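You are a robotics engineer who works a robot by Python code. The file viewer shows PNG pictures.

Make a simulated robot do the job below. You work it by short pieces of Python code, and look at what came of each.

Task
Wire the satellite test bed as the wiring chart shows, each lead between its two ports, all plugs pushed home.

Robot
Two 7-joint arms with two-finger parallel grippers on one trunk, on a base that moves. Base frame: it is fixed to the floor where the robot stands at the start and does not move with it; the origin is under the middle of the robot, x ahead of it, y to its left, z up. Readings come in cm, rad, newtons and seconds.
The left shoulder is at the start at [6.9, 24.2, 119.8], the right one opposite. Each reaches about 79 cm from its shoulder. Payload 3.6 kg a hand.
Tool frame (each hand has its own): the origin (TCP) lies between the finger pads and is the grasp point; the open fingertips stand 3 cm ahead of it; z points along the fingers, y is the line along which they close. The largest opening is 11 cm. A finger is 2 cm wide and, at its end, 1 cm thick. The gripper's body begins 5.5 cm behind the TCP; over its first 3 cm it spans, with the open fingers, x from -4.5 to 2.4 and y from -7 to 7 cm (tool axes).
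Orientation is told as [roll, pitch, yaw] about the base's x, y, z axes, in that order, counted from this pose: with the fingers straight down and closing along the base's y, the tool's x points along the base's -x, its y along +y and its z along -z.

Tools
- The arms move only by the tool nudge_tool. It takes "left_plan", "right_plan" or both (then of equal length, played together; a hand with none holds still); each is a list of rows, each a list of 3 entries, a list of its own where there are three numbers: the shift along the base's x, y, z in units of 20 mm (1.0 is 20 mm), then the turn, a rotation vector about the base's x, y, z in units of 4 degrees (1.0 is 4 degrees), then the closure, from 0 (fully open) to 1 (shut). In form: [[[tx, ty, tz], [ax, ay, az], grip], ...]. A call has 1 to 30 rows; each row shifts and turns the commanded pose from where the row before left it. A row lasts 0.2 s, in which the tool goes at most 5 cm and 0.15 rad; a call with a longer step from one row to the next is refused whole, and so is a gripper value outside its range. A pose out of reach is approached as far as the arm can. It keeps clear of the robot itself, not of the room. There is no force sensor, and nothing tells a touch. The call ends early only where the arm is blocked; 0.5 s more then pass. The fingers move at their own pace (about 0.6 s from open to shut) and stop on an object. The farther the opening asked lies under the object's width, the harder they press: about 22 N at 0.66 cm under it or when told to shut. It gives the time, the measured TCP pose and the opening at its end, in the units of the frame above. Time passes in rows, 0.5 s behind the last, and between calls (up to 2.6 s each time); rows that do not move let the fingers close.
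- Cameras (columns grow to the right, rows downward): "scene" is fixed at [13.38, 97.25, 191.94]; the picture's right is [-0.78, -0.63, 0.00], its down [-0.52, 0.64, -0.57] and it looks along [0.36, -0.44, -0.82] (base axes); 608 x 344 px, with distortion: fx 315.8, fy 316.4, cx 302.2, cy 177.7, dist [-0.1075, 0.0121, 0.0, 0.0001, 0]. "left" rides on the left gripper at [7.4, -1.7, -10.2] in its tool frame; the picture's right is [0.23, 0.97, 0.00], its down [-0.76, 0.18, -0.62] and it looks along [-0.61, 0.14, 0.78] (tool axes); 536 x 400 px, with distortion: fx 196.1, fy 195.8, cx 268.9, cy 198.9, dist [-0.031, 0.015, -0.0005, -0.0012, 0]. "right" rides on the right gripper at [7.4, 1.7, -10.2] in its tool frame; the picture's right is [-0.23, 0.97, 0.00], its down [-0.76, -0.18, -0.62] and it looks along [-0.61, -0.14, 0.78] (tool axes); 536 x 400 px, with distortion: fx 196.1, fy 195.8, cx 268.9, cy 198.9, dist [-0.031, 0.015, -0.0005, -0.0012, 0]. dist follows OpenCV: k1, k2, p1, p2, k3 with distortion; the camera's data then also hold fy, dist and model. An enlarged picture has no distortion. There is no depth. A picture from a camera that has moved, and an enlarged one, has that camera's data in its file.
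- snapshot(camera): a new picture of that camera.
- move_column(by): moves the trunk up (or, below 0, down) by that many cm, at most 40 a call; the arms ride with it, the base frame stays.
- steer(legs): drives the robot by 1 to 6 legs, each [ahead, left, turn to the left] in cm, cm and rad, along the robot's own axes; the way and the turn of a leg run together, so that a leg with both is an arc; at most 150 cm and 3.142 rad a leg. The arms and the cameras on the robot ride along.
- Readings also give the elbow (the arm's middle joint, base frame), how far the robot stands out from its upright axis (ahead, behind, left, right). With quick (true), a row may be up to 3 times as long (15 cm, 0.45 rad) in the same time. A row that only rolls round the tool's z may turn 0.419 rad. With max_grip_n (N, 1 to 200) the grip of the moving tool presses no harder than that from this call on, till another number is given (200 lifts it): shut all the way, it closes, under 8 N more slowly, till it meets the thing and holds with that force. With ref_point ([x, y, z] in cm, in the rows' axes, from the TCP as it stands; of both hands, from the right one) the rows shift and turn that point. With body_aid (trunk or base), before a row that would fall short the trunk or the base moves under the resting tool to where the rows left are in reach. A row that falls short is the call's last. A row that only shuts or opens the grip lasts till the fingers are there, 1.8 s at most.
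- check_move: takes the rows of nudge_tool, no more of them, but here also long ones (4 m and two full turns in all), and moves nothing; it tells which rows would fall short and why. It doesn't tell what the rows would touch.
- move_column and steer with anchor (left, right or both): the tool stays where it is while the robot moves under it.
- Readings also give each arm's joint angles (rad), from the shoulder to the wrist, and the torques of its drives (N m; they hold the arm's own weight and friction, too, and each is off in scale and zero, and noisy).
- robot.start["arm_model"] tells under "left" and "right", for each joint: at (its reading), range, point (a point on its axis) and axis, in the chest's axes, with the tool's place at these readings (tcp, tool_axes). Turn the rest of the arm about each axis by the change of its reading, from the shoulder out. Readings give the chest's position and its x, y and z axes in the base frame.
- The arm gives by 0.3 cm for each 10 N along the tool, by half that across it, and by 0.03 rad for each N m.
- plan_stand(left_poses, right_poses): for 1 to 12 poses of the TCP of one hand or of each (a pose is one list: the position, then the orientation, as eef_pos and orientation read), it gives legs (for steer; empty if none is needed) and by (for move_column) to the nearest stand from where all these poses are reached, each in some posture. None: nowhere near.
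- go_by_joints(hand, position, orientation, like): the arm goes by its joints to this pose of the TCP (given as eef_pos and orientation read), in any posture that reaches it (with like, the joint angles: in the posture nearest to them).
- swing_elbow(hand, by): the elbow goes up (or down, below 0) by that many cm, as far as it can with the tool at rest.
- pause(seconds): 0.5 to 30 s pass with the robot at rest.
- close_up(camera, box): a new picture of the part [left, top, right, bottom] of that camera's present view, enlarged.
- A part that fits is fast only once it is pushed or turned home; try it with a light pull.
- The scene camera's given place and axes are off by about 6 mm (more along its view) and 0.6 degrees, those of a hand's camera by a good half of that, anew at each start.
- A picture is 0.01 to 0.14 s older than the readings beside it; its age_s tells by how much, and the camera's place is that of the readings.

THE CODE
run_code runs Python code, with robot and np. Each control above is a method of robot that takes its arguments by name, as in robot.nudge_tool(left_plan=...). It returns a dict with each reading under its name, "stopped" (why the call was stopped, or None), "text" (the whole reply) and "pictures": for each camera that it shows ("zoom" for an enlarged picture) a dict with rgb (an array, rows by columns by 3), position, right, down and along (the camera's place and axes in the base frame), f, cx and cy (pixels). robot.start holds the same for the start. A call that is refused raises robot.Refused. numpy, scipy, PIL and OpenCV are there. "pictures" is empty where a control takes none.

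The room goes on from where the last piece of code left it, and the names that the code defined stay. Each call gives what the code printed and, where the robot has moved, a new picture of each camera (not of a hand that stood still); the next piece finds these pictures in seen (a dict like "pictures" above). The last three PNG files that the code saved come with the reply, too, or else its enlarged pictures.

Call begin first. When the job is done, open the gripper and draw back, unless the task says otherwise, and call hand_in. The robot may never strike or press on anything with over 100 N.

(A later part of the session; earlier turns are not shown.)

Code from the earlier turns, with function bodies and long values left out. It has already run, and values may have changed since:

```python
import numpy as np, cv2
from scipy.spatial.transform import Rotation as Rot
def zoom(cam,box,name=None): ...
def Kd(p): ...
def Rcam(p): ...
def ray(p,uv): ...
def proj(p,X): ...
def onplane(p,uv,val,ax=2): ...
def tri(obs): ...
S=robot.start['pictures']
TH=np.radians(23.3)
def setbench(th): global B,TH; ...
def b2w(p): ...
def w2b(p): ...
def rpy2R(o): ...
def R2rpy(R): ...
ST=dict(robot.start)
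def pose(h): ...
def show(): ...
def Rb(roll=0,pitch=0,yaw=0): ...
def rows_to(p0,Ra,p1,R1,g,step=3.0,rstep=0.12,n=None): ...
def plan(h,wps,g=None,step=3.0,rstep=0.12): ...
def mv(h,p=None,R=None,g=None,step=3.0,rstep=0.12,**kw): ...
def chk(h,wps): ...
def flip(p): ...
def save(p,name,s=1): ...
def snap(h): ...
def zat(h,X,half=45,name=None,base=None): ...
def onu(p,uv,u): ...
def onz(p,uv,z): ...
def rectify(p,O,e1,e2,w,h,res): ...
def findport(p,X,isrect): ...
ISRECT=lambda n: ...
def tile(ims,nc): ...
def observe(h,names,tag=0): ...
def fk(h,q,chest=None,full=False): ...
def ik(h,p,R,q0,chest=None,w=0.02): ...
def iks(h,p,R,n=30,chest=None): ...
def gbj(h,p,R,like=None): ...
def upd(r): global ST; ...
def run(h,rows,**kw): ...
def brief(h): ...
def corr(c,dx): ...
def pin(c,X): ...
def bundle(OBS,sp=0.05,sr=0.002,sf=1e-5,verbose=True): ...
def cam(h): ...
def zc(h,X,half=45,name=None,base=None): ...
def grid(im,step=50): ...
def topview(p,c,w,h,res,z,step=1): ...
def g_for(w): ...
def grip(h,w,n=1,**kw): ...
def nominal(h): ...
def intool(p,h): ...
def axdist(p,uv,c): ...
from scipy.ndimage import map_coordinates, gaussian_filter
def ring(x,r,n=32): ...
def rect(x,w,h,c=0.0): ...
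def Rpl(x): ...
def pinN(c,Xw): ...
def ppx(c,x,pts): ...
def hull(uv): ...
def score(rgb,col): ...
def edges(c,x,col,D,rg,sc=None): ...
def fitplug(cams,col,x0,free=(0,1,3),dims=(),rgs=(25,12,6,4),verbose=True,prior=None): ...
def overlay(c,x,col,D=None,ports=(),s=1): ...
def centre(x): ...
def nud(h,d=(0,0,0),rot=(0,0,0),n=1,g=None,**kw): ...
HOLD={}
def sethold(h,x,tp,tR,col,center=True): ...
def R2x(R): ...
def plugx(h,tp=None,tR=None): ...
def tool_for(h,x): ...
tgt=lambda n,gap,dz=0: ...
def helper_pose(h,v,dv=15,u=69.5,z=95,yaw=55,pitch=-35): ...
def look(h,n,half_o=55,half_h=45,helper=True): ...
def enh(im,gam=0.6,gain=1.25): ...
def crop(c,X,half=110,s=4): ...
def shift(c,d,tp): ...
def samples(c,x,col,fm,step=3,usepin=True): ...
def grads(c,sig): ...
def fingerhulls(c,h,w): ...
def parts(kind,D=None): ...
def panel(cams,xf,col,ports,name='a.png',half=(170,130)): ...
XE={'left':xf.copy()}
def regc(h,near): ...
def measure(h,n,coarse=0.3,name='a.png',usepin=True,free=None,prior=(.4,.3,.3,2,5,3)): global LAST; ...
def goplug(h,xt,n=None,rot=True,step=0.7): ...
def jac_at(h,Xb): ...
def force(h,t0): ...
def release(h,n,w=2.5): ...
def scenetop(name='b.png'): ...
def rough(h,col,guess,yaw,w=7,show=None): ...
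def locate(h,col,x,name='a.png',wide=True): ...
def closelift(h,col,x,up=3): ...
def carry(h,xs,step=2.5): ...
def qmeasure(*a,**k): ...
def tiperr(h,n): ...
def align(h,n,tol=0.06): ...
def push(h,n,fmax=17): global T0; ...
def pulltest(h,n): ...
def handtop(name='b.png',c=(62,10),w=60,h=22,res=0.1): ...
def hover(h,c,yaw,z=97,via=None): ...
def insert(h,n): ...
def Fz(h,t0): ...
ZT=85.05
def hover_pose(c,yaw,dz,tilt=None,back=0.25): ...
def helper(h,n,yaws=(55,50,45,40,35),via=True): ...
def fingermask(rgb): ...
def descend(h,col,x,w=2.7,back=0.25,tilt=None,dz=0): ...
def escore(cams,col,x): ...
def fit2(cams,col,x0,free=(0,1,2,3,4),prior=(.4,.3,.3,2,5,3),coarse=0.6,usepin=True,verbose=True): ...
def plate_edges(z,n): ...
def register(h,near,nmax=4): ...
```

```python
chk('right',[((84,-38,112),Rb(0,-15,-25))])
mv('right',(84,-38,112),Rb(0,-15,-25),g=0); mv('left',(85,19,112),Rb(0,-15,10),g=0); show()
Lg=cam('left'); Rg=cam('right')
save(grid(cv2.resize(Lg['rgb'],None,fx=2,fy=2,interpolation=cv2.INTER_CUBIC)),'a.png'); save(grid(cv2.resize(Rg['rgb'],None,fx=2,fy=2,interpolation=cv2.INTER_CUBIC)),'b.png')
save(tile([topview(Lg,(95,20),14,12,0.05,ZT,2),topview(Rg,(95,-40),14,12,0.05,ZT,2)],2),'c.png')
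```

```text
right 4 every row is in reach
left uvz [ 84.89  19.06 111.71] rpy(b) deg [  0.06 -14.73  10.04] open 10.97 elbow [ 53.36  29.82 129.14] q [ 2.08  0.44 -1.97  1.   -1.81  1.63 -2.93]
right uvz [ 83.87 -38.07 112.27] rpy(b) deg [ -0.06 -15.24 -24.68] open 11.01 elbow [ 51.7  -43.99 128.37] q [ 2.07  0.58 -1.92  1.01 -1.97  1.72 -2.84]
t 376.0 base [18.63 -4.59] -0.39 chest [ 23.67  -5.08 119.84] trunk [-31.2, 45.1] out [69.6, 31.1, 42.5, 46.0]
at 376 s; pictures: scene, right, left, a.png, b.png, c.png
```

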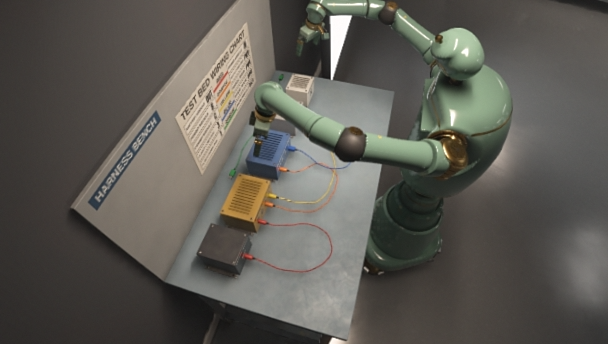

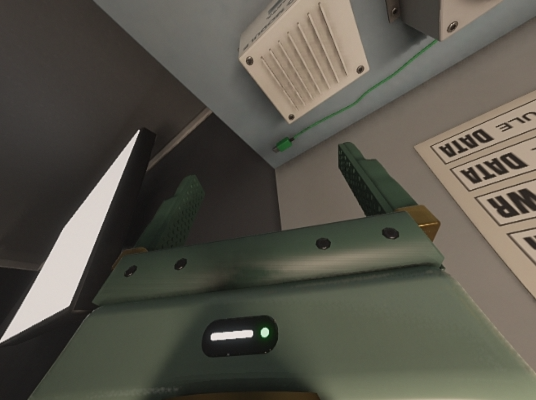

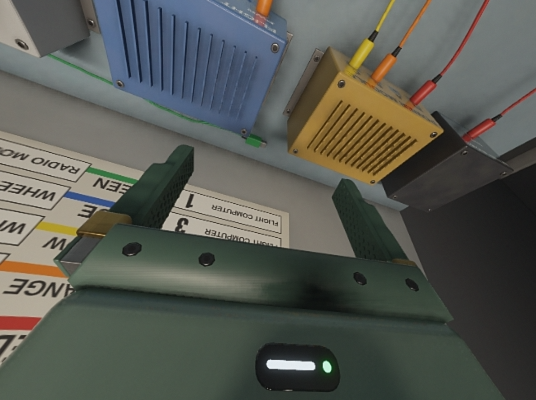

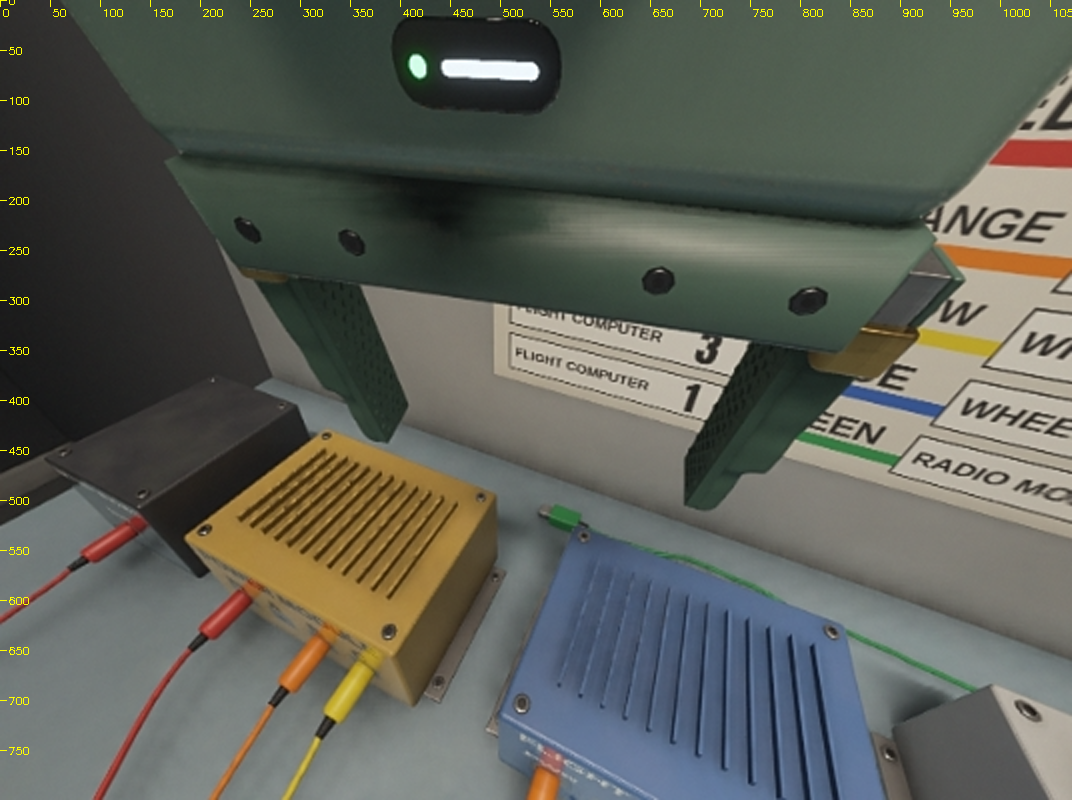

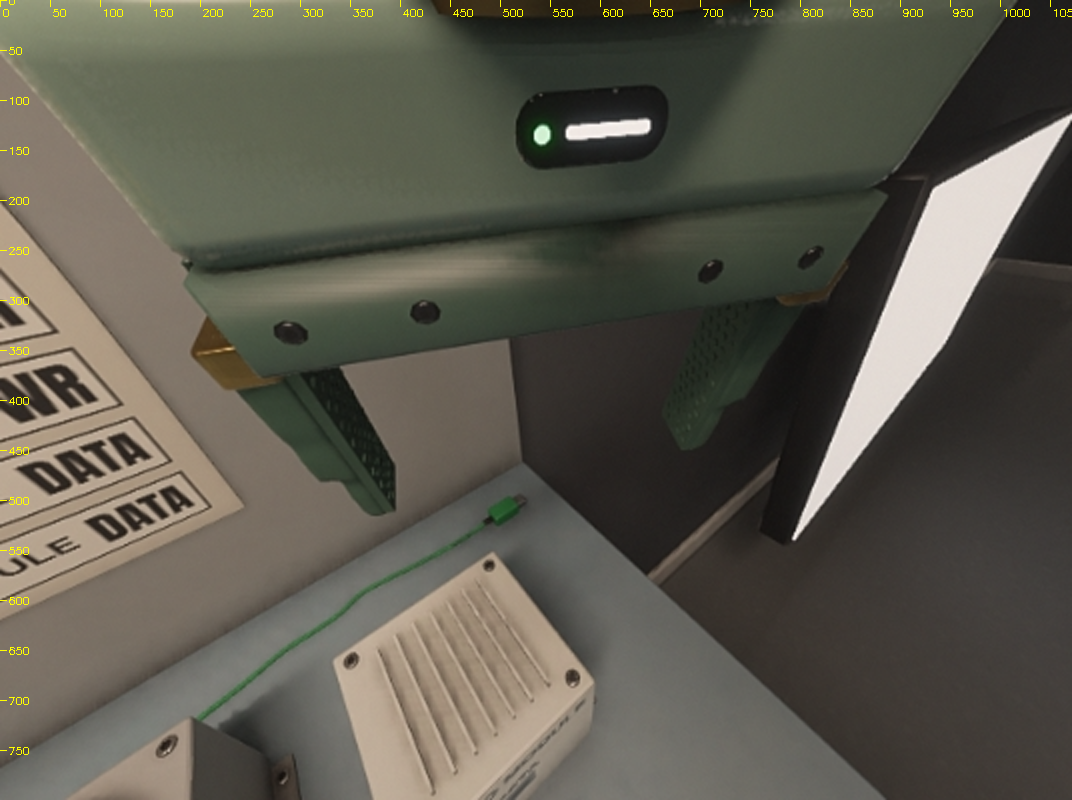

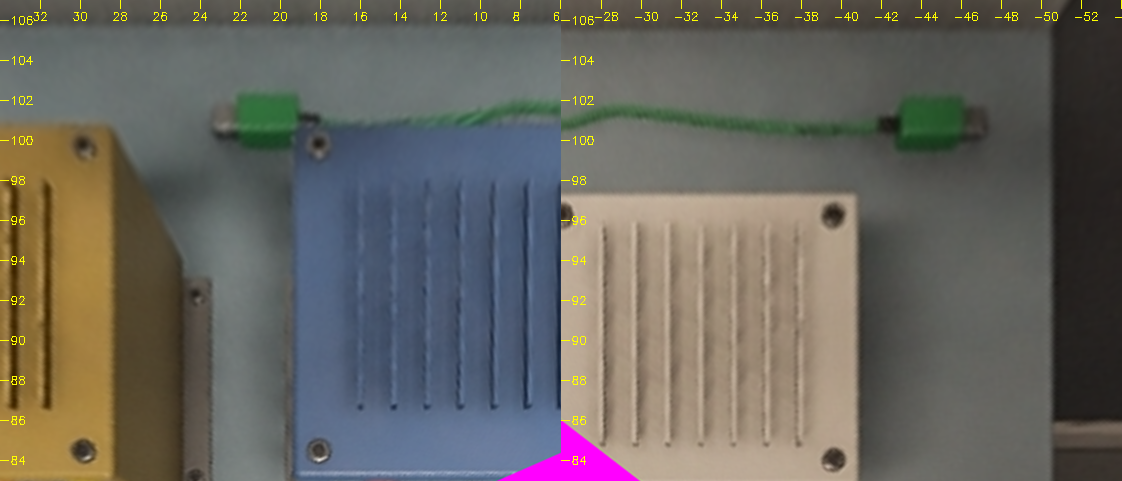

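```python
mv('left',(62,15,112),Rb(0,-15,0))
mv('right',(62,-38,112),Rb(0,-25,-50)); Rg2=cam('right')
save(grid(cv2.resize(Rg2['rgb'],None,fx=2,fy=2,interpolation=cv2.INTER_CUBIC)),'a.png')
print('foot R',w2b(onplane(S['right'],(232,123),2)),w2b(onplane(S['right'],(205,172),2)))
print('foot L',w2b(onplane(S['left'],(345,55),2)),'footR',w2b(onplane(S['left'],(155,92),2)))
print('base front',w2b(onplane(S['right'],(222,36),5)),w2b(onplane(S['right'],(280,17),5)))
for uv in [(795,541),(763,532),(660,575),(775,463)]: print(uv,onz(Rg,np.array(uv)/2,0))
print('wall',onz(Rg,np.array((523,463))/2,ZT),'top',[onu(S['scene'],uv,105.7) for uv in [(72,208),(236,2)]])
```

```text
foot R [ 45.67 -44.98   2.  ] [ 60.24 -85.18   2.  ]
foot L [46.64 63.14  2.  ] footR [ 46.04 -44.61   2.  ]
base front [ 11.7  -19.78   5.  ] [22.5   6.72  5.  ]
(795, 541) [  87.08 -142.72    0.  ]
(763, 532) [  95.53 -138.06    0.  ]
(660, 575) [107.85 -98.61   0.  ]
(775, 463) [ 108.91 -172.79    0.  ]
wall [105.16 -50.37  85.05] top [array([105.7 ,  68.82, 136.17]), array([105.7 , -20.45, 136.43])]
at 380 s; pictures: scene, right, left, a.png
```

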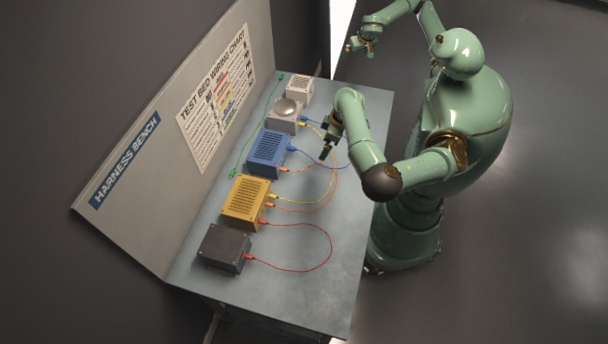

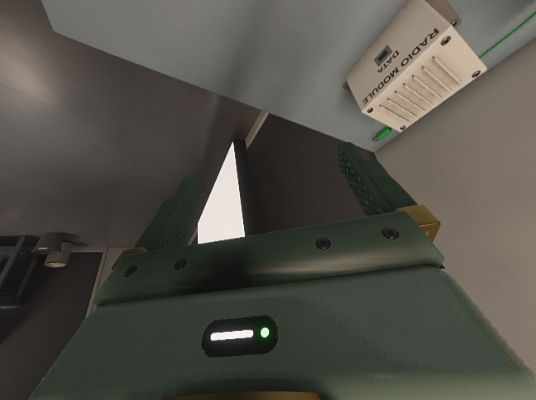

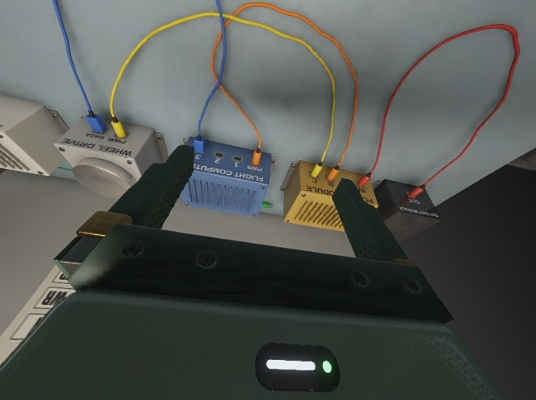

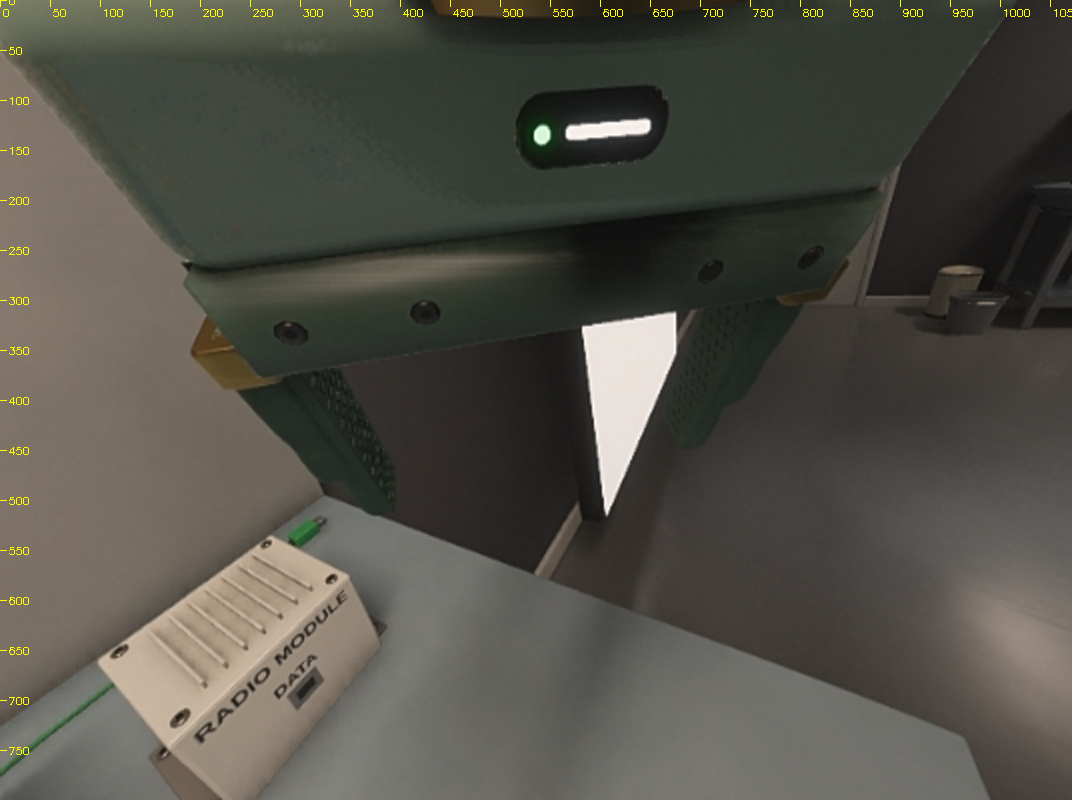

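```python
print('panel',w2b(tri([(Rg,np.array((795,541))/2),(Rg2,np.array((607,517))/2)])[0]))
print('green',w2b(tri([(Rg,np.array((504,510))/2),(Rg2,np.array((304,531))/2)])[0]), onz(Rg,np.array((504,510))/2,85.76))
def Rg_(lean,yaw=-90,tilt=12): return B@Rot.from_euler('y',-lean,degrees=True).as_matrix()@rpy2R(np.radians([0,-tilt,yaw]))
def chest_at(u,v,hd,z=120,ahead=5,pitch=0.136):
    Rz=Rot.from_euler('z',hd,degrees=True).as_matrix()
    return b2w(np.array([u,v,z])+Rz@[ahead,0,0]),B@Rz@Rot.from_euler('y',pitch).as_matrix()
Rgr=Rg_(15); pg=np.array([100.4,-44.0,85.75])-3*(B.T@Rgr)[:,2]; print(pg)
q0=np.array([1.7,0.8,-1.9,1.2,-2.2,1.6,-1.8])
for st in [(20,-14,30),(20,-14,45),(20,-20,40),(20,-10,55),(20,-20,55)]:
    ch=chest_at(*st); q,e,m=ik('right',pg,Rgr,q0,ch); pts=fk('right',q,ch,True)[2]
    print(st,q,round(e,2),round(m,2),'elbow',w2b(pts[3]),'wrist',w2b(pts[5]))
    for z in (110,125,140):
        q,e,m=ik('right',(97,-44,z),Rg_(25),q,ch); print('    ',z,q,round(e,2),round(m,2))
```

```text
panel [  83.54 -107.69   37.59]
green [100.42 -44.34  85.45] [100.2  -44.24  85.76]
[ 99.64 -43.38  88.58]
(20, -14, 30) [ 1.47  0.95 -1.71  0.64 -2.03  1.26 -1.58] 0.0 0.61 elbow [ 67.16 -42.02 114.63] wrist [ 94.83 -39.42 106.54]
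     110 [ 2.02  1.27 -1.76  1.24 -2.43  1.71 -1.55] 0.0 0.43
     125 [ 2.42  1.05 -1.96  0.93 -2.44  1.98 -1.89] 0.0 0.42
     140 [ 2.51  0.62 -2.09  0.2  -2.37  2.08 -2.35] 2.88 0.16
(20, -14, 45) [ 1.11  1.44 -1.38  0.95 -2.04  1.21 -1.48] 0.0 0.82 elbow [ 67.9  -43.52 116.32] wrist [ 94.83 -39.42 106.54]
     110 [ 0.38  2.04 -0.65  1.4  -1.77  1.19 -1.35] 0.0 0.52
     125 [ 0.29  2.14 -0.28  1.13 -1.83  1.62 -1.74] 0.0 0.43
     140 [-0.3   2.36 -0.02  0.2  -1.67  2.05 -2.45] 1.08 0.16
(20, -20, 40) [ 1.42  1.23 -1.64  0.97 -2.15  1.3  -1.35] 0.0 0.71 elbow [ 68.73 -47.84 115.78] wrist [ 94.83 -39.42 106.54]
     110 [ 1.85  1.49 -1.49  1.43 -2.62  1.89 -1.54] 0.0 0.24
     125 [ 2.56  1.27 -1.96  1.16 -2.74  2.23 -1.92] 0.0 0.13
     140 [ 2.62  0.7  -2.21  0.2  -2.47  2.2  -2.39] 0.76 0.16
(20, -10, 55) [ 0.17  1.69 -1.05  0.87 -1.18  0.82 -1.67] 0.0 0.84 elbow [ 70.21 -34.99 121.1 ] wrist [ 94.83 -39.42 106.54]
     110 [ 0.87  2.17 -1.21  1.33 -1.68  1.13 -1.55] 0.0 0.39
     125 [ 0.72  2.21 -0.77  1.04 -1.81  1.61 -1.93] 0.0 0.36
     140 [ 0.06  2.26 -0.49  0.2  -1.58  2.   -2.55] 1.91 0.16
(20, -20, 55) [-0.04  1.72 -0.65  1.12 -1.62  0.92 -1.25] 0.0 0.85 elbow [ 70.88 -43.76 122.2 ] wrist [ 94.83 -39.42 106.54]
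     110 [ 0.72  2.14 -0.98  1.53 -1.85  1.22 -1.26] 0.0 0.43
     125 [ 0.62  2.2  -0.58  1.27 -1.91  1.68 -1.66] 0.0 0.37
     140 [ 0.04  2.34 -0.23  0.45 -1.78  2.04 -2.29] 0.01 0.22
at 380 s; pictures: none, as the robot has not moved
```

```python
mv('left',(58,18,112),Rb(0,-15,0))
r=upd(robot.steer(legs=[[0,-13,0]]))
r=upd(robot.steer(legs=[[0,0,np.radians(38)]])); show()
def gpose(c,dz,lean=15,yaw=-90,back=0.3):
    R=Rg_(lean,yaw); Rl=B.T@R; a=np.array([np.cos(np.radians(yaw)),np.sin(np.radians(yaw)),0])
    return np.array([c[0],c[1],85.85+dz])-a*back-3*Rl[:,2],R
p,R=gpose((100.3,-44.2),0); zl=(B.T@R)[:,2]; up=np.array([-0.15,0,1])
W=[((78,-30,110),Rb(0,-15,-50)),((88,-43,106),R),(p+up*10,R),(p,R)]
chk('right',W)
```

```text
left uvz [ 35.62  24.35 111.79] rpy(b) deg [  0.46 -15.13  38.11] open 10.97 elbow [  6.2   34.64 131.  ] q [ 2.39  1.01 -1.93  2.32 -1.94  1.73 -2.4 ]
right uvz [ 73.15 -17.15 111.77] rpy(b) deg [  0.11 -25.04 -12.48] open 11.01 elbow [ 66.11 -44.35 129.94] q [ 2.39  1.06 -2.02  2.18 -2.32  2.04 -1.92]
t 384.9 base [ 18.43 -17.76] 37.6 chest [ 22.42 -14.98 119.82] trunk [-31.2, 45.1] out [49.9, 31.2, 56.0, 57.2]
right 16 every row is in reach
at 385 s; pictures: scene, right, left
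```

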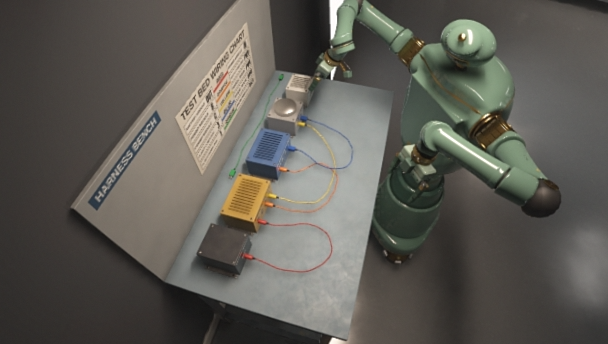

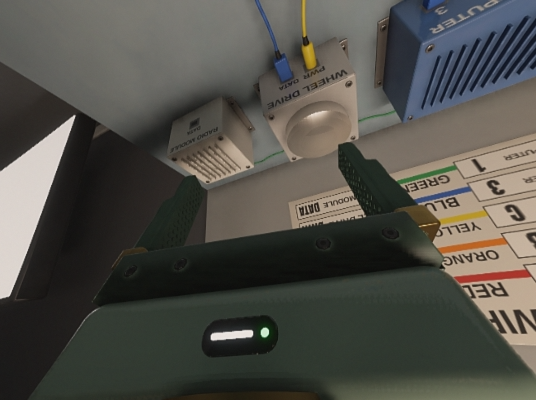

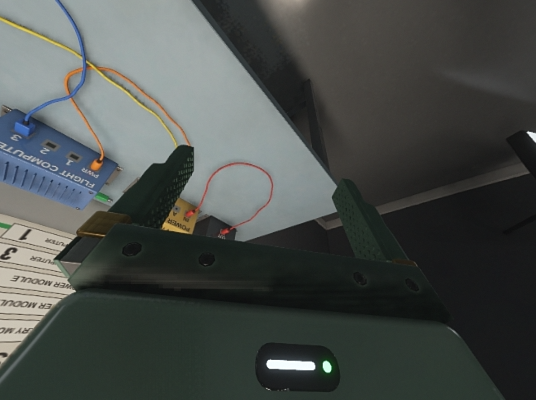

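```python
run('right',plan('right',W[:3],g=g_for(3.0),step=2.5,rstep=0.1)); brief('right'); print(w2b(ST['right_elbow']))
x=rough('right','green',(100.3,-44.2),-90,w=4)
if x is None: x=np.array([100.3,-45.7,85.76,-90,0,0])
x,Z=locate('right','green',x,'a.png')
Rg3=cam('right'); save(topview(Rg3,(98,-42),10,10,0.04,ZT,2),'b.png')
zoom('scene',[250,0,370,110],'c.png')
```

```text
right [ 97.97 -43.15  98.86] [ 15.18 -11.46 -93.15] open 2.98 q [ 2.01  1.25 -2.14  1.06 -2.09  1.47 -1.47]
[ 66.06 -48.43 122.13]
no plug found
green fit2 [100.27 -45.6   85.76 -89.41   0.     0.  ] d [0.04 0.01 0.   0.41 0.   0.  ] n [202] med 0.72 {'right': 11, 'left': 11}
at 390 s; pictures: scene, right, a.png, b.png, c.png
```

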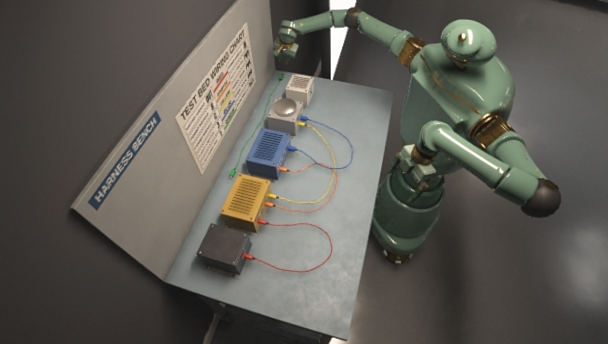

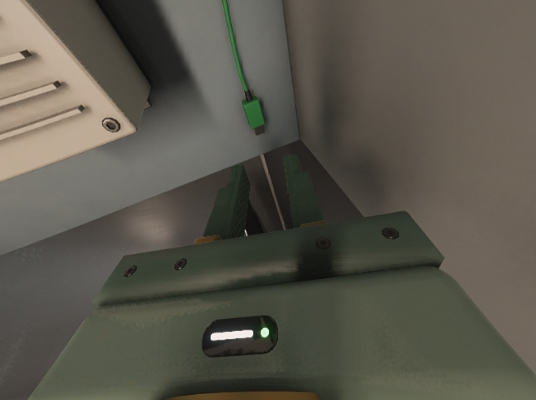

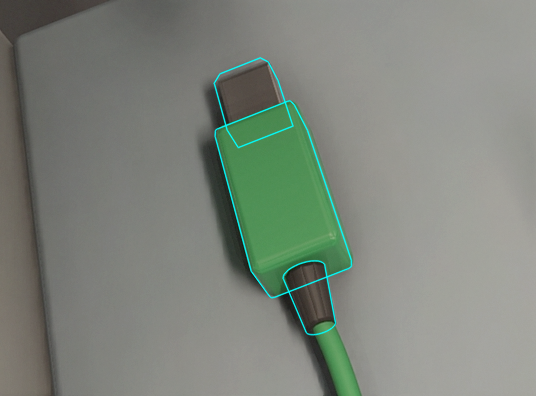

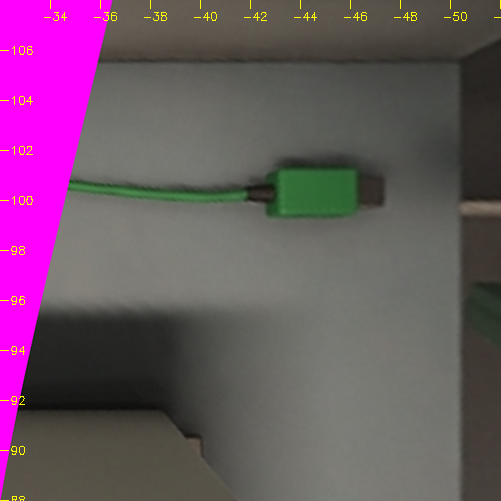

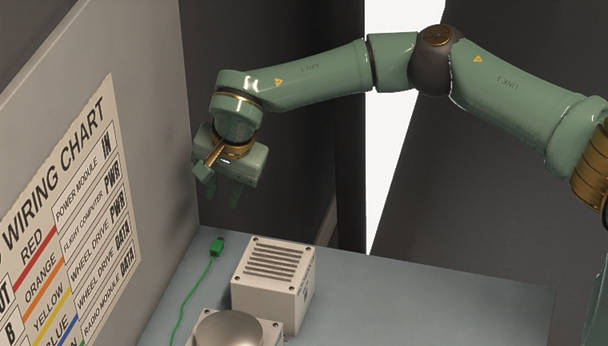

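```python
def fingermask(rgb):
    f=gaussian_filter(rgb.astype(float),(1,1,0))+2; R,G,Bl=f[...,0],f[...,1],f[...,2]
    return (G>R*1.02)&(G>Bl*1.03)&(G<R*1.75+3)&(G<Bl*1.5+1)&(f.sum(2)<300)
p,R=gpose(centre(x),3,yaw=x[3]); mv('right',p+[-0.3,0,0],R,g=g_for(2.7),step=1.2); brief('right')
x,Z=locate('right','green',x,None,wide=False)
t0=np.array(ST['right_joint torques'])
p,R=gpose(centre(x),0.35,yaw=x[3]); mv('right',p,R,step=0.6); brief('right'); print(p,Fz('right',t0))
x,Z=locate('right','green',x,'a.png',wide=False)
print(Z['rgb'][200,280],Z['rgb'][60,130],Z['rgb'][60,450])
zoom('scene',[260,40,320,110],'c.png')
```

```text
right [ 99.02 -43.33  91.45] [ 15.64 -11.92 -92.75] open 2.68 q [ 1.74  1.16 -2.08  0.9  -1.93  1.24 -1.41]
green fit2 [100.16 -45.67  85.76 -90.87   0.     0.  ] d [-0.11 -0.07  0.   -1.45  0.    0.  ] n [220] med 0.84 {'right': 11, 'left': 11}
right [ 99.48 -43.15  88.98] [ 15.18 -11.   -93.72] open 2.68 q [ 1.64  1.1  -2.04  0.78 -1.83  1.18 -1.44]
[ 99.44 -43.24  89.04] [ 0.09 -1.01 -0.82]
green fit2 [100.23 -45.59  85.76 -91.99   0.     0.  ] d [ 0.07  0.08  0.   -1.12  0.    0.  ] n [159] med 0.94 {'right': 11, 'left': 11}
[34 81 40] [39 48 38] [39 48 38]
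at 393 s; pictures: scene, right, a.png, c.png
```

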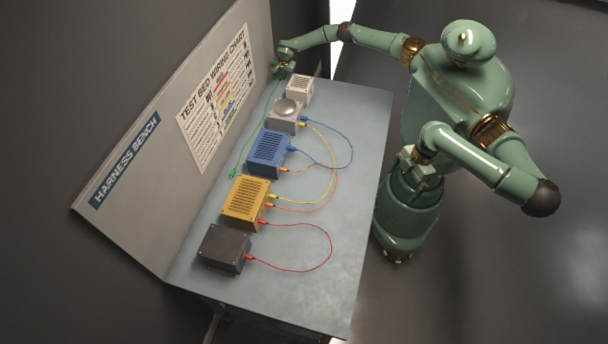

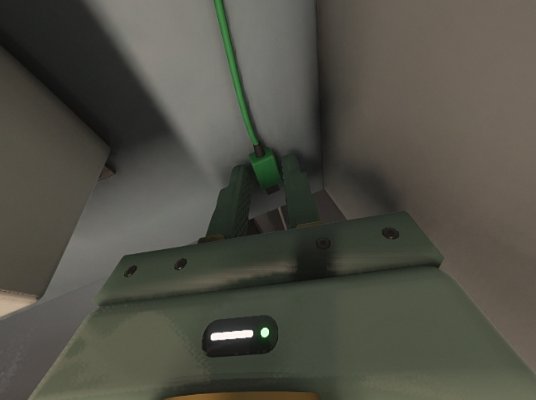

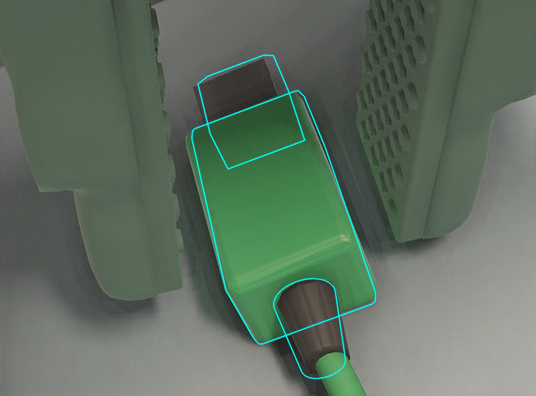

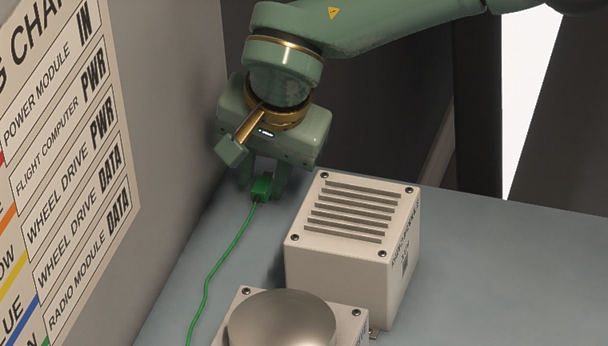

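```python
nud('right',(0.05,0,-0.33),(0,0,1.0),n=2); brief('right'); print(Fz('right',t0))
x[3]=-89.7; x[2]=85.95; x[5]=15
tp,tR=pose('right'); grip('right',0); print(ST['right_opening'],Fz('right',t0))
sethold('right',x,tp,tR,'green')
nud('right',(-0.5,0,3),n=4); brief('right'); XE['right']=plugx('right'); print(XE['right'])
Z=zc('right',centre(XE['right']),55)
xs=fit2([Z],'green',XE['right'],free=(0,1,2,4,5),coarse=0.4,prior=(.15,.15,.15,2,5,5))
save(tile([enh(Z['rgb']),overlay(dict(Z,rgb=enh(Z['rgb'])),xs,'green')],2),'a.png')
```

```text
right [ 99.65 -42.99  88.66] [ 15.07 -11.12 -92.92] open 2.68 q [ 1.62  1.1  -2.04  0.78 -1.82  1.17 -1.45]
[-0.42 -0.58 -0.42]
1.81 [-0.45 -1.09 -2.3 ]
hold [-2.    0.    3.23] axis [-0.98  0.    0.2 ] tilt 11.56
right [ 98.98 -43.15  91.73] [ 15.07 -11.12 -92.92] open 1.81 q [ 1.74  1.17 -2.06  0.9  -1.92  1.25 -1.43]
[ 99.69 -45.75  89.05 -89.94  -0.06  14.78]
green fit2 [ 99.81 -46.5   88.07 -89.94   3.22  14.74] d [ 0.12 -0.75 -0.98  0.    3.29 -0.04] n [143] med 0.57 {'right': 11, 'left': 11}
at 396 s; pictures: scene, right, a.png
```

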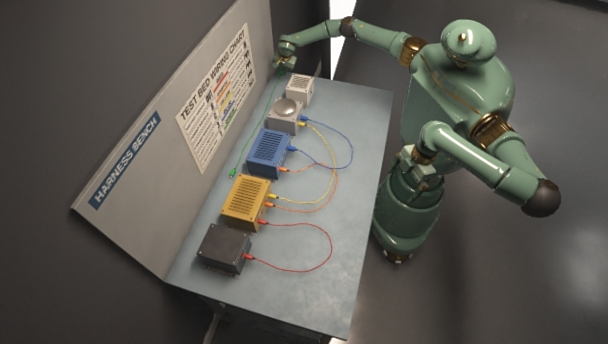

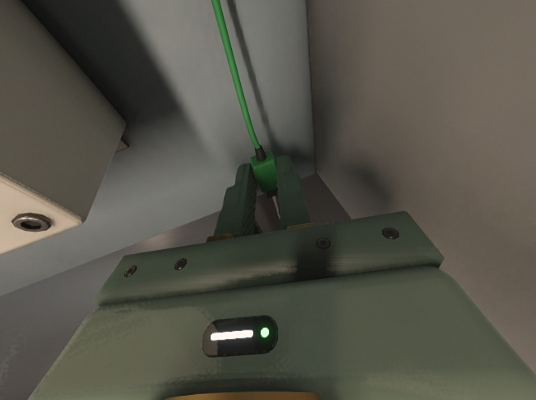

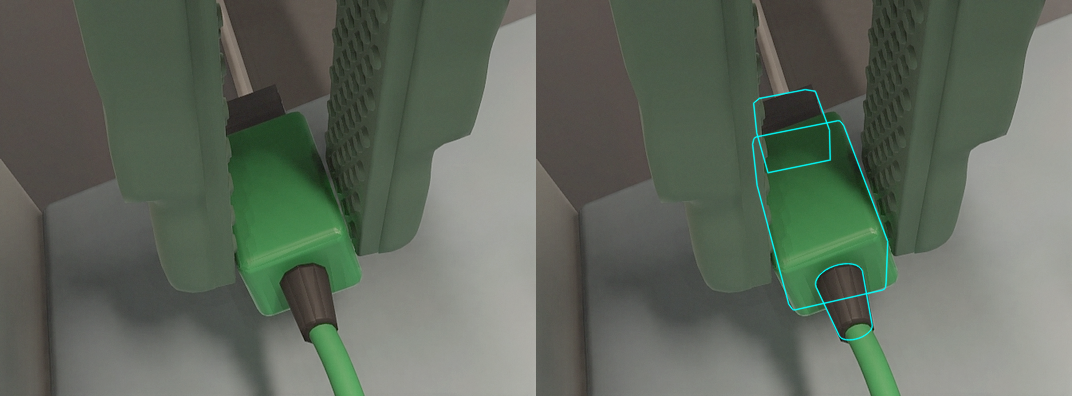

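```python
p,R=gpose((95.3,-44.0),2.5,lean=6); chk('right',[(p,R),hover_pose((95.3,-44.0),-90,0)])
mv('right',p,R,step=1,rstep=0.05); brief('right')
t0=np.array(ST['right_joint torques'])
p,R=gpose((95.3,-44.0),0.2,lean=6); mv('right',p,R,step=0.5); brief('right'); print(Fz('right',t0))
a=enh(zc('right',(95.3,-44,86),55)['rgb'])
grip('right',3.0); 
p,R=hover_pose((95.3,-44.0),-90,2.5); mv('right',p,R,step=0.8,rstep=0.03); brief('right')
x,Z=locate('right','green',[95.3,-45.5,85.76,-90,0,0],None)
save(tile([a,overlay(dict(Z,rgb=enh(Z['rgb'])),x,'green')],2),'a.png')
```

```text
right 3 every row is in reach
right [ 95.08 -43.17  91.4 ] [  6.47 -11.86 -90.86] open 1.81 q [ 1.8   1.22 -2.11  1.01 -1.95  1.42 -1.49]
right [ 95.06 -43.04  89.06] [  5.96 -12.15 -91.49] open 1.81 q [ 1.71  1.18 -2.09  0.96 -1.89  1.36 -1.47]
[ 1.66 -0.16 -1.69]
right [ 95.46 -43.18  90.87] [ -0.06 -11.8  -90.12] open 3.01 q [ 1.72  1.1  -2.1   0.77 -1.83  1.53 -1.69]
green fit2 [ 95.12 -45.81  85.76 -93.87   0.     0.  ] d [-0.02  0.    0.    0.09  0.    0.  ] n [238] med 0.73 {'right': 11, 'left': 11}
at 400 s; pictures: scene, right, a.png
```

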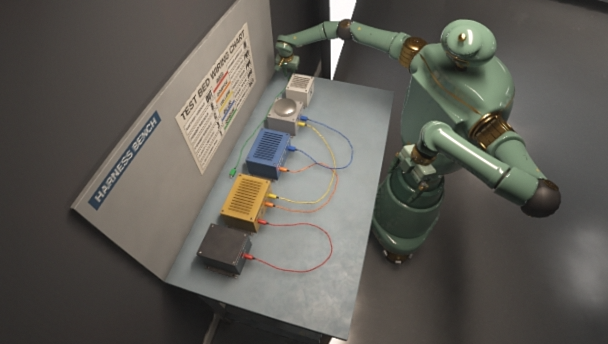

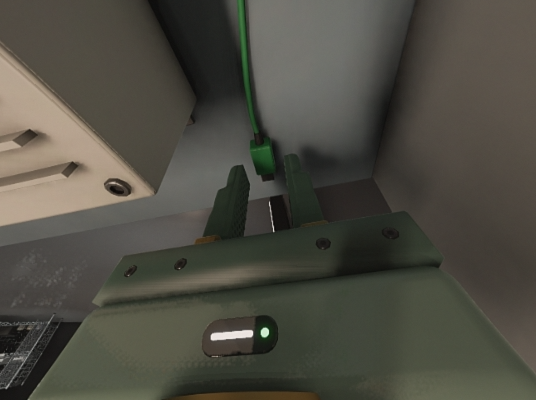

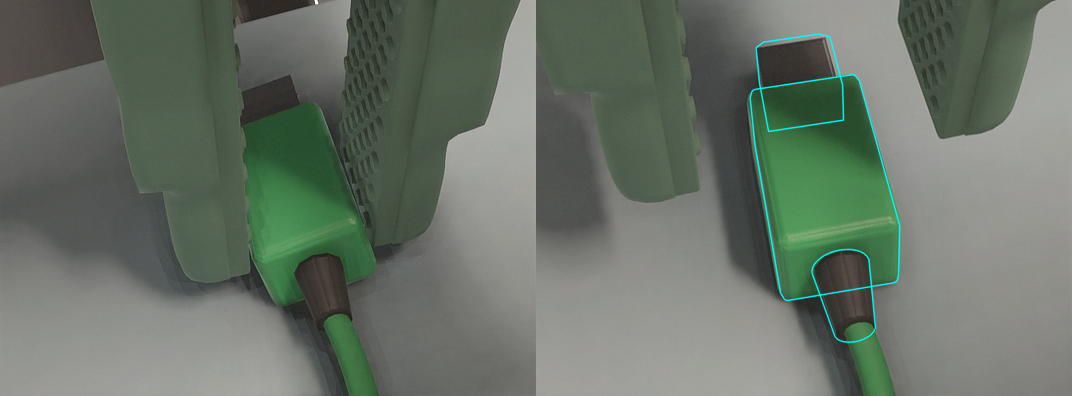

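```python
t0=np.array(ST['right_joint torques'])
p,R=hover_pose(centre(x),-92,0,back=0.3); mv('right',p,R,step=0.5); brief('right'); print(p,Fz('right',t0))
x,Z=locate('right','green',x,'a.png',wide=False)
closelift('right','green',x)
```

```text
right [ 95.28 -43.37  88.42] [ -0.11 -12.09 -91.89] open 3.01 q [ 1.64  1.07 -2.08  0.72 -1.79  1.48 -1.66]
[ 95.25 -43.39  88.42] [-0.46 -1.14  0.65]
green fit2 [ 95.03 -45.83  85.76 -93.56   0.     0.  ] d [-0.08 -0.02  0.    0.31  0.    0.  ] n [228] med 0.66 {'right': 11, 'left': 11}
hold [-1.85  0.    3.12] axis [-0.98  0.    0.21] tilt 12.09
opening 1.72
right [ 95.31 -43.28  91.48] [ -0.06 -12.09 -92.35] open 1.7 q [ 1.74  1.1  -2.1   0.78 -1.85  1.55 -1.66]
at 404 s; pictures: scene, right, a.png, b.png
```

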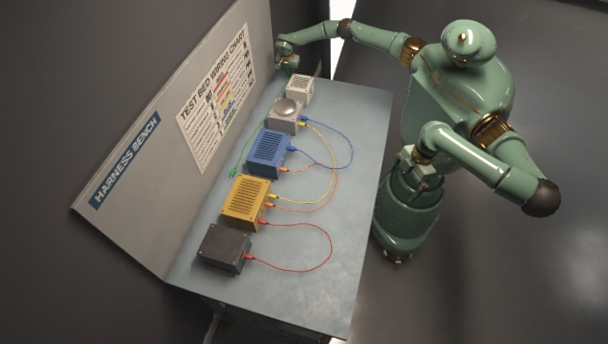

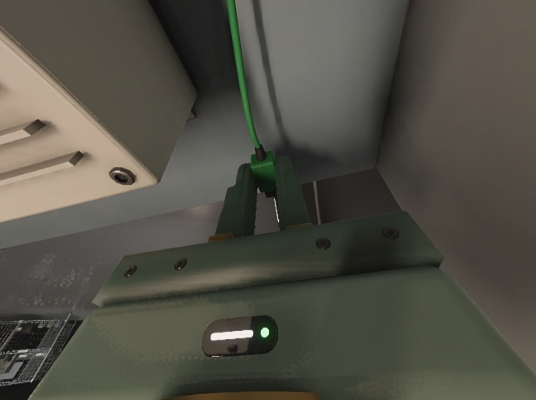

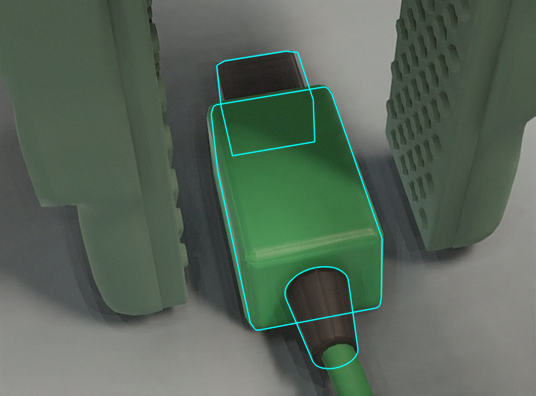

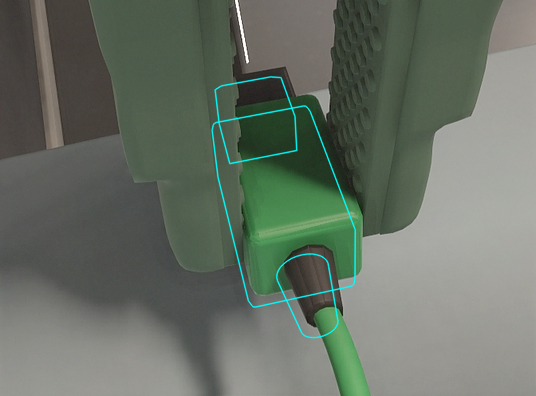

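```python
HOLD['right']['t'][0]-=0.1
ok=carry('right',[[96,-44,98,-90,0,10],[98,-38,110,-90,0,28],[98.5,-30,122,-90,0,42]],step=2)
show(); zoom('scene',[190,0,380,200],'a.png')
```

```text
right [ 96.64 -27.52 123.76] [ 42.8   -9.   -98.08] open 1.7 q [ 2.45  1.05 -2.08  1.41 -2.55  1.84 -1.18]
plug [ 98.41 -30.08 121.81 -89.9    0.06  42.15]
left uvz [ 35.66  24.34 111.79] rpy(b) deg [  0.46 -15.01  38.11] open 10.97 elbow [  6.22  34.82 130.82] q [ 2.38  1.01 -1.93  2.32 -1.94  1.72 -2.4 ]
right uvz [ 96.64 -27.52 123.76] rpy(b) deg [ 42.8   -9.   -98.08] open 1.7 elbow [ 65.62 -44.63 130.82] q [ 2.45  1.05 -2.08  1.41 -2.55  1.84 -1.18]
t 408.3 base [ 18.43 -17.76] 37.6 chest [ 22.54 -14.85 119.98] trunk [-31.2, 45.1] out [59.9, 31.2, 56.0, 58.4]
at 408 s; pictures: scene, right, a.png
```

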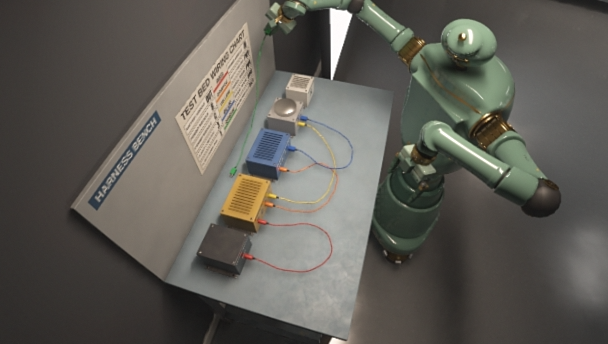

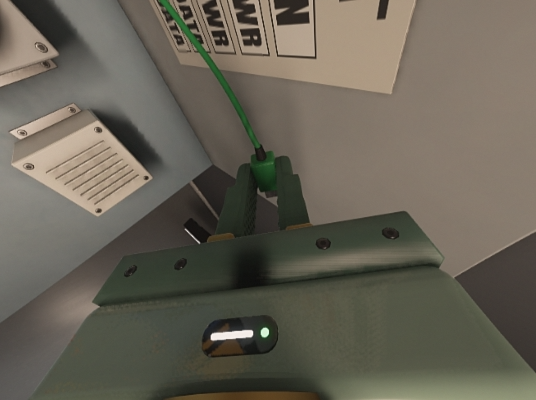

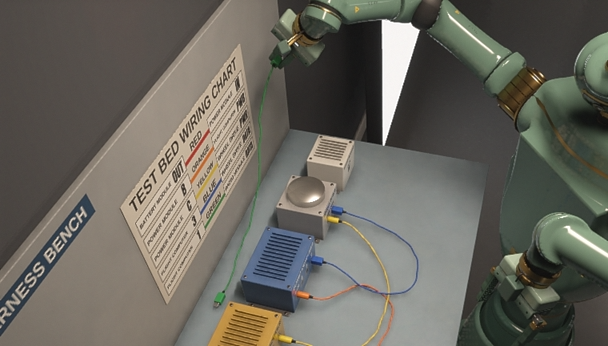

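```python
r=upd(robot.move_column(by=13)); show()
carry('right',[[98.5,-16,136,-90,0,42]],step=2)
r=upd(robot.move_column(by=10)); show()
zoom('scene',[170,0,380,200],'a.png')
```

```text
left uvz [ 35.63  24.37 124.63] rpy(b) deg [  0.34 -15.18  38.17] open 10.97 elbow [  6.01  33.7  141.24] q [ 2.09  0.99 -1.74  2.21 -2.06  1.84 -2.5 ]
right uvz [ 96.64 -27.44 136.8 ] rpy(b) deg [ 42.57  -9.34 -98.19] open 1.7 elbow [ 64.51 -43.1  143.55] q [ 2.26  0.96 -2.    1.24 -2.54  1.8  -1.21]
t 410.6 base [ 18.43 -17.76] 37.6 chest [ 20.15 -16.81 132.82] trunk [-44.2, 32.1] out [60.0, 31.2, 55.2, 58.4]
right [ 96.69 -13.59 138.16] [ 42.74  -8.71 -97.85] open 1.7 q [ 2.11  0.54 -1.94  0.83 -2.46  1.79 -1.19]
plug [ 98.47 -16.14 136.19 -89.68  -0.23  42.14]
left uvz [ 35.62  24.49 134.72] rpy(b) deg [  0.34 -15.18  38.06] open 10.97 elbow [  5.68  33.38 150.69] q [ 1.99  0.98 -1.67  2.17 -2.1   1.87 -2.55]
right uvz [ 96.68 -13.51 148.02] rpy(b) deg [ 42.74  -8.77 -97.85] open 1.7 elbow [ 63.18 -28.68 155.6 ] q [ 2.09  0.46 -2.1   0.69 -2.25  1.67 -1.18]
t 414.6 base [ 18.43 -17.76] 37.6 chest [ 19.1  -17.58 142.99] trunk [-54.2, 22.1] out [68.6, 31.2, 54.9, 47.5]
at 415 s; pictures: scene, right, left, a.png
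```

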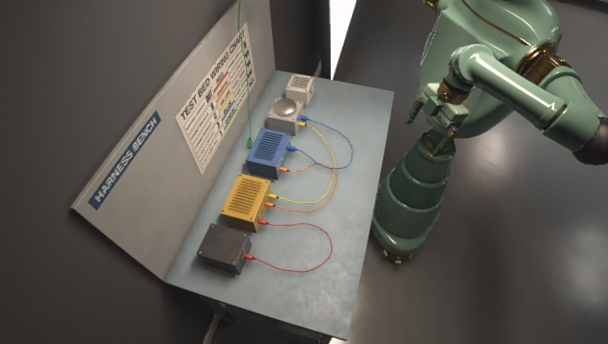

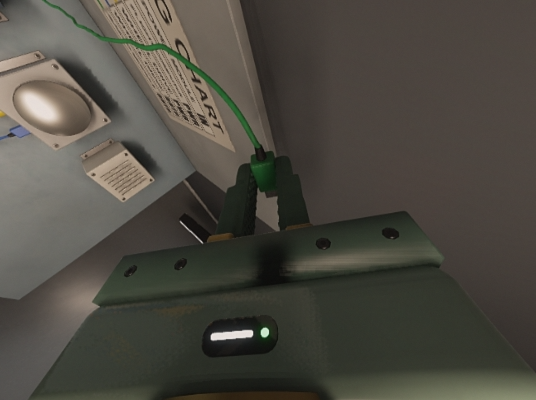

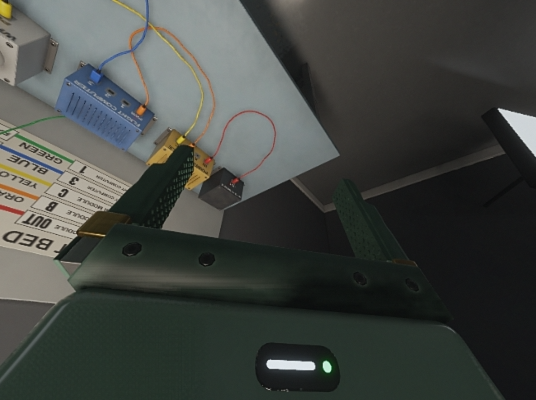

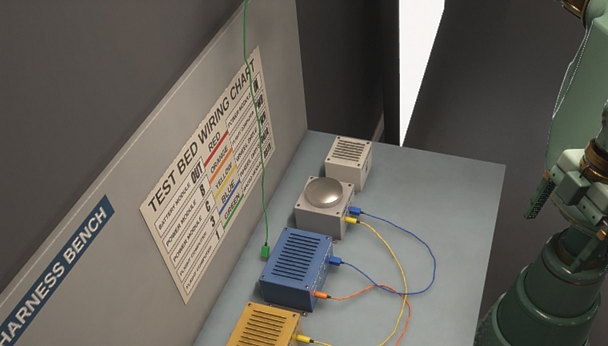

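```python
carry('right',[[98.5,-17,147,-90,0,55]],step=1)
r=upd(robot.move_column(by=4)); r=upd(robot.pause(seconds=1))
zoom('scene',[200,60,330,180],'a.png')
r=upd(robot.move_column(by=14)); r=upd(robot.pause(seconds=3)); show()
zoom('scene',[200,60,330,180],'b.png')
```

```text
right [ 96.37 -14.33 148.72] [ 55.69  -7.05 -99.91] open 1.7 q [ 2.18  0.59 -2.16  1.07 -2.47  1.6  -0.83]
plug [ 98.54 -16.89 147.22 -89.95   0.16  55.06]
left uvz [ 35.58  24.29 152.83] rpy(b) deg [  0.23 -15.3   38.11] open 10.97 elbow [  5.47  32.88 168.3 ] q [ 1.96  0.97 -1.66  2.15 -2.11  1.88 -2.56]
right uvz [ 96.34 -14.39 166.53] rpy(b) deg [ 55.75  -7.1  -99.86] open 1.7 elbow [ 62.61 -32.74 175.4 ] q [ 2.18  0.56 -2.24  1.03 -2.37  1.54 -0.81]
t 424.2 base [ 18.43 -17.76] 37.6 chest [ 18.69 -17.94 160.89] trunk [-72.2, 4.1] out [66.7, 31.2, 54.7, 48.0]
at 424 s; pictures: scene, right, left, a.png, b.png
```

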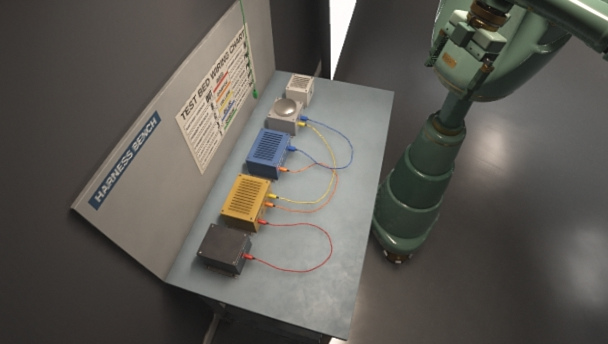

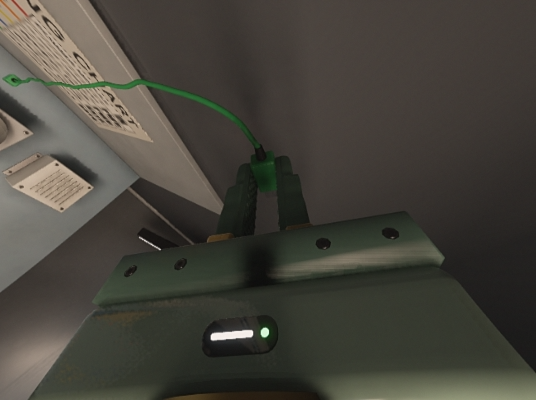

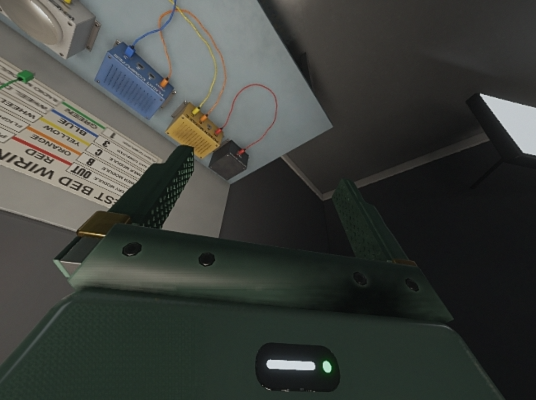

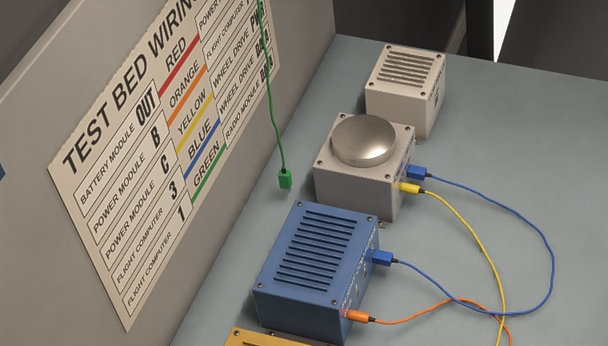

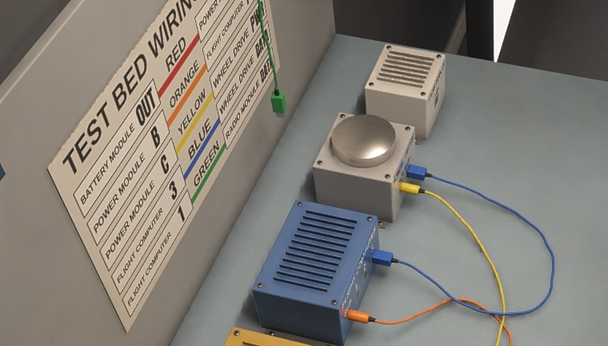

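```python
print('hanging',w2b(tri([(snap('scene'),(256,94)),(snap('left'),(25,75))])[0]))
carry('right',[[80,-14,165,-90,0,35],[60,-12,163,-90,0,5]],step=1.5)
x0=ST['robot x, y, heading']; hd=x0[2]-TH
r=upd(robot.steer(legs=[[0,0,-float(hd)]],anchor='right')); show()
r=upd(robot.steer(legs=[[0,18,0]],anchor='right')); r=upd(robot.pause(seconds=3)); show()
```

```text
hanging [ 97.27  -8.92 104.72]
right [ 59.93  -9.48 165.64] [  5.1  -11.92 -91.32] open 1.7 q [ 2.44  0.52 -2.    1.66 -1.72  2.27 -0.74]
plug [ 60.15 -12.03 163.01 -90.25  -0.13   4.99]
left uvz [ 57.81   5.01 152.72] rpy(b) deg [  0.34 -15.18   0.53] open 10.97 elbow [ 39.4   30.41 168.12] q [ 1.96  0.97 -1.67  2.15 -2.11  1.88 -2.56]
right uvz [ 59.79  -9.48 165.75] rpy(b) deg [  4.98 -12.03 -91.32] open 1.7 elbow [ 42.59 -29.45 179.2 ] q [ 2.3  -0.33 -1.94  0.81 -1.67  2.27 -1.35]
t 435.6 base [ 18.53 -17.74] -0.16 chest [ 18.7  -17.95 160.89] trunk [-72.2, 4.1] out [46.5, 31.2, 54.7, 30.9]
left uvz [ 57.88  23.19 152.73] rpy(b) deg [  0.34 -15.18   0.64] open 10.97 elbow [ 38.98  48.15 168.23] q [ 1.96  0.97 -1.66  2.15 -2.11  1.88 -2.56]
right uvz [ 59.9   -9.52 165.8 ] rpy(b) deg [  4.98 -12.03 -91.2 ] open 1.7 elbow [ 42.74 -29.89 182.55] q [ 2.38  0.27 -1.93  1.49 -1.7   2.11 -1.22]
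t 442.7 base [18.38  0.02] 0.13 chest [ 18.64   0.14 160.77] trunk [-72.2, 4.1] out [46.5, 31.2, 54.7, 37.0]
at 443 s; pictures: scene, right, left
```

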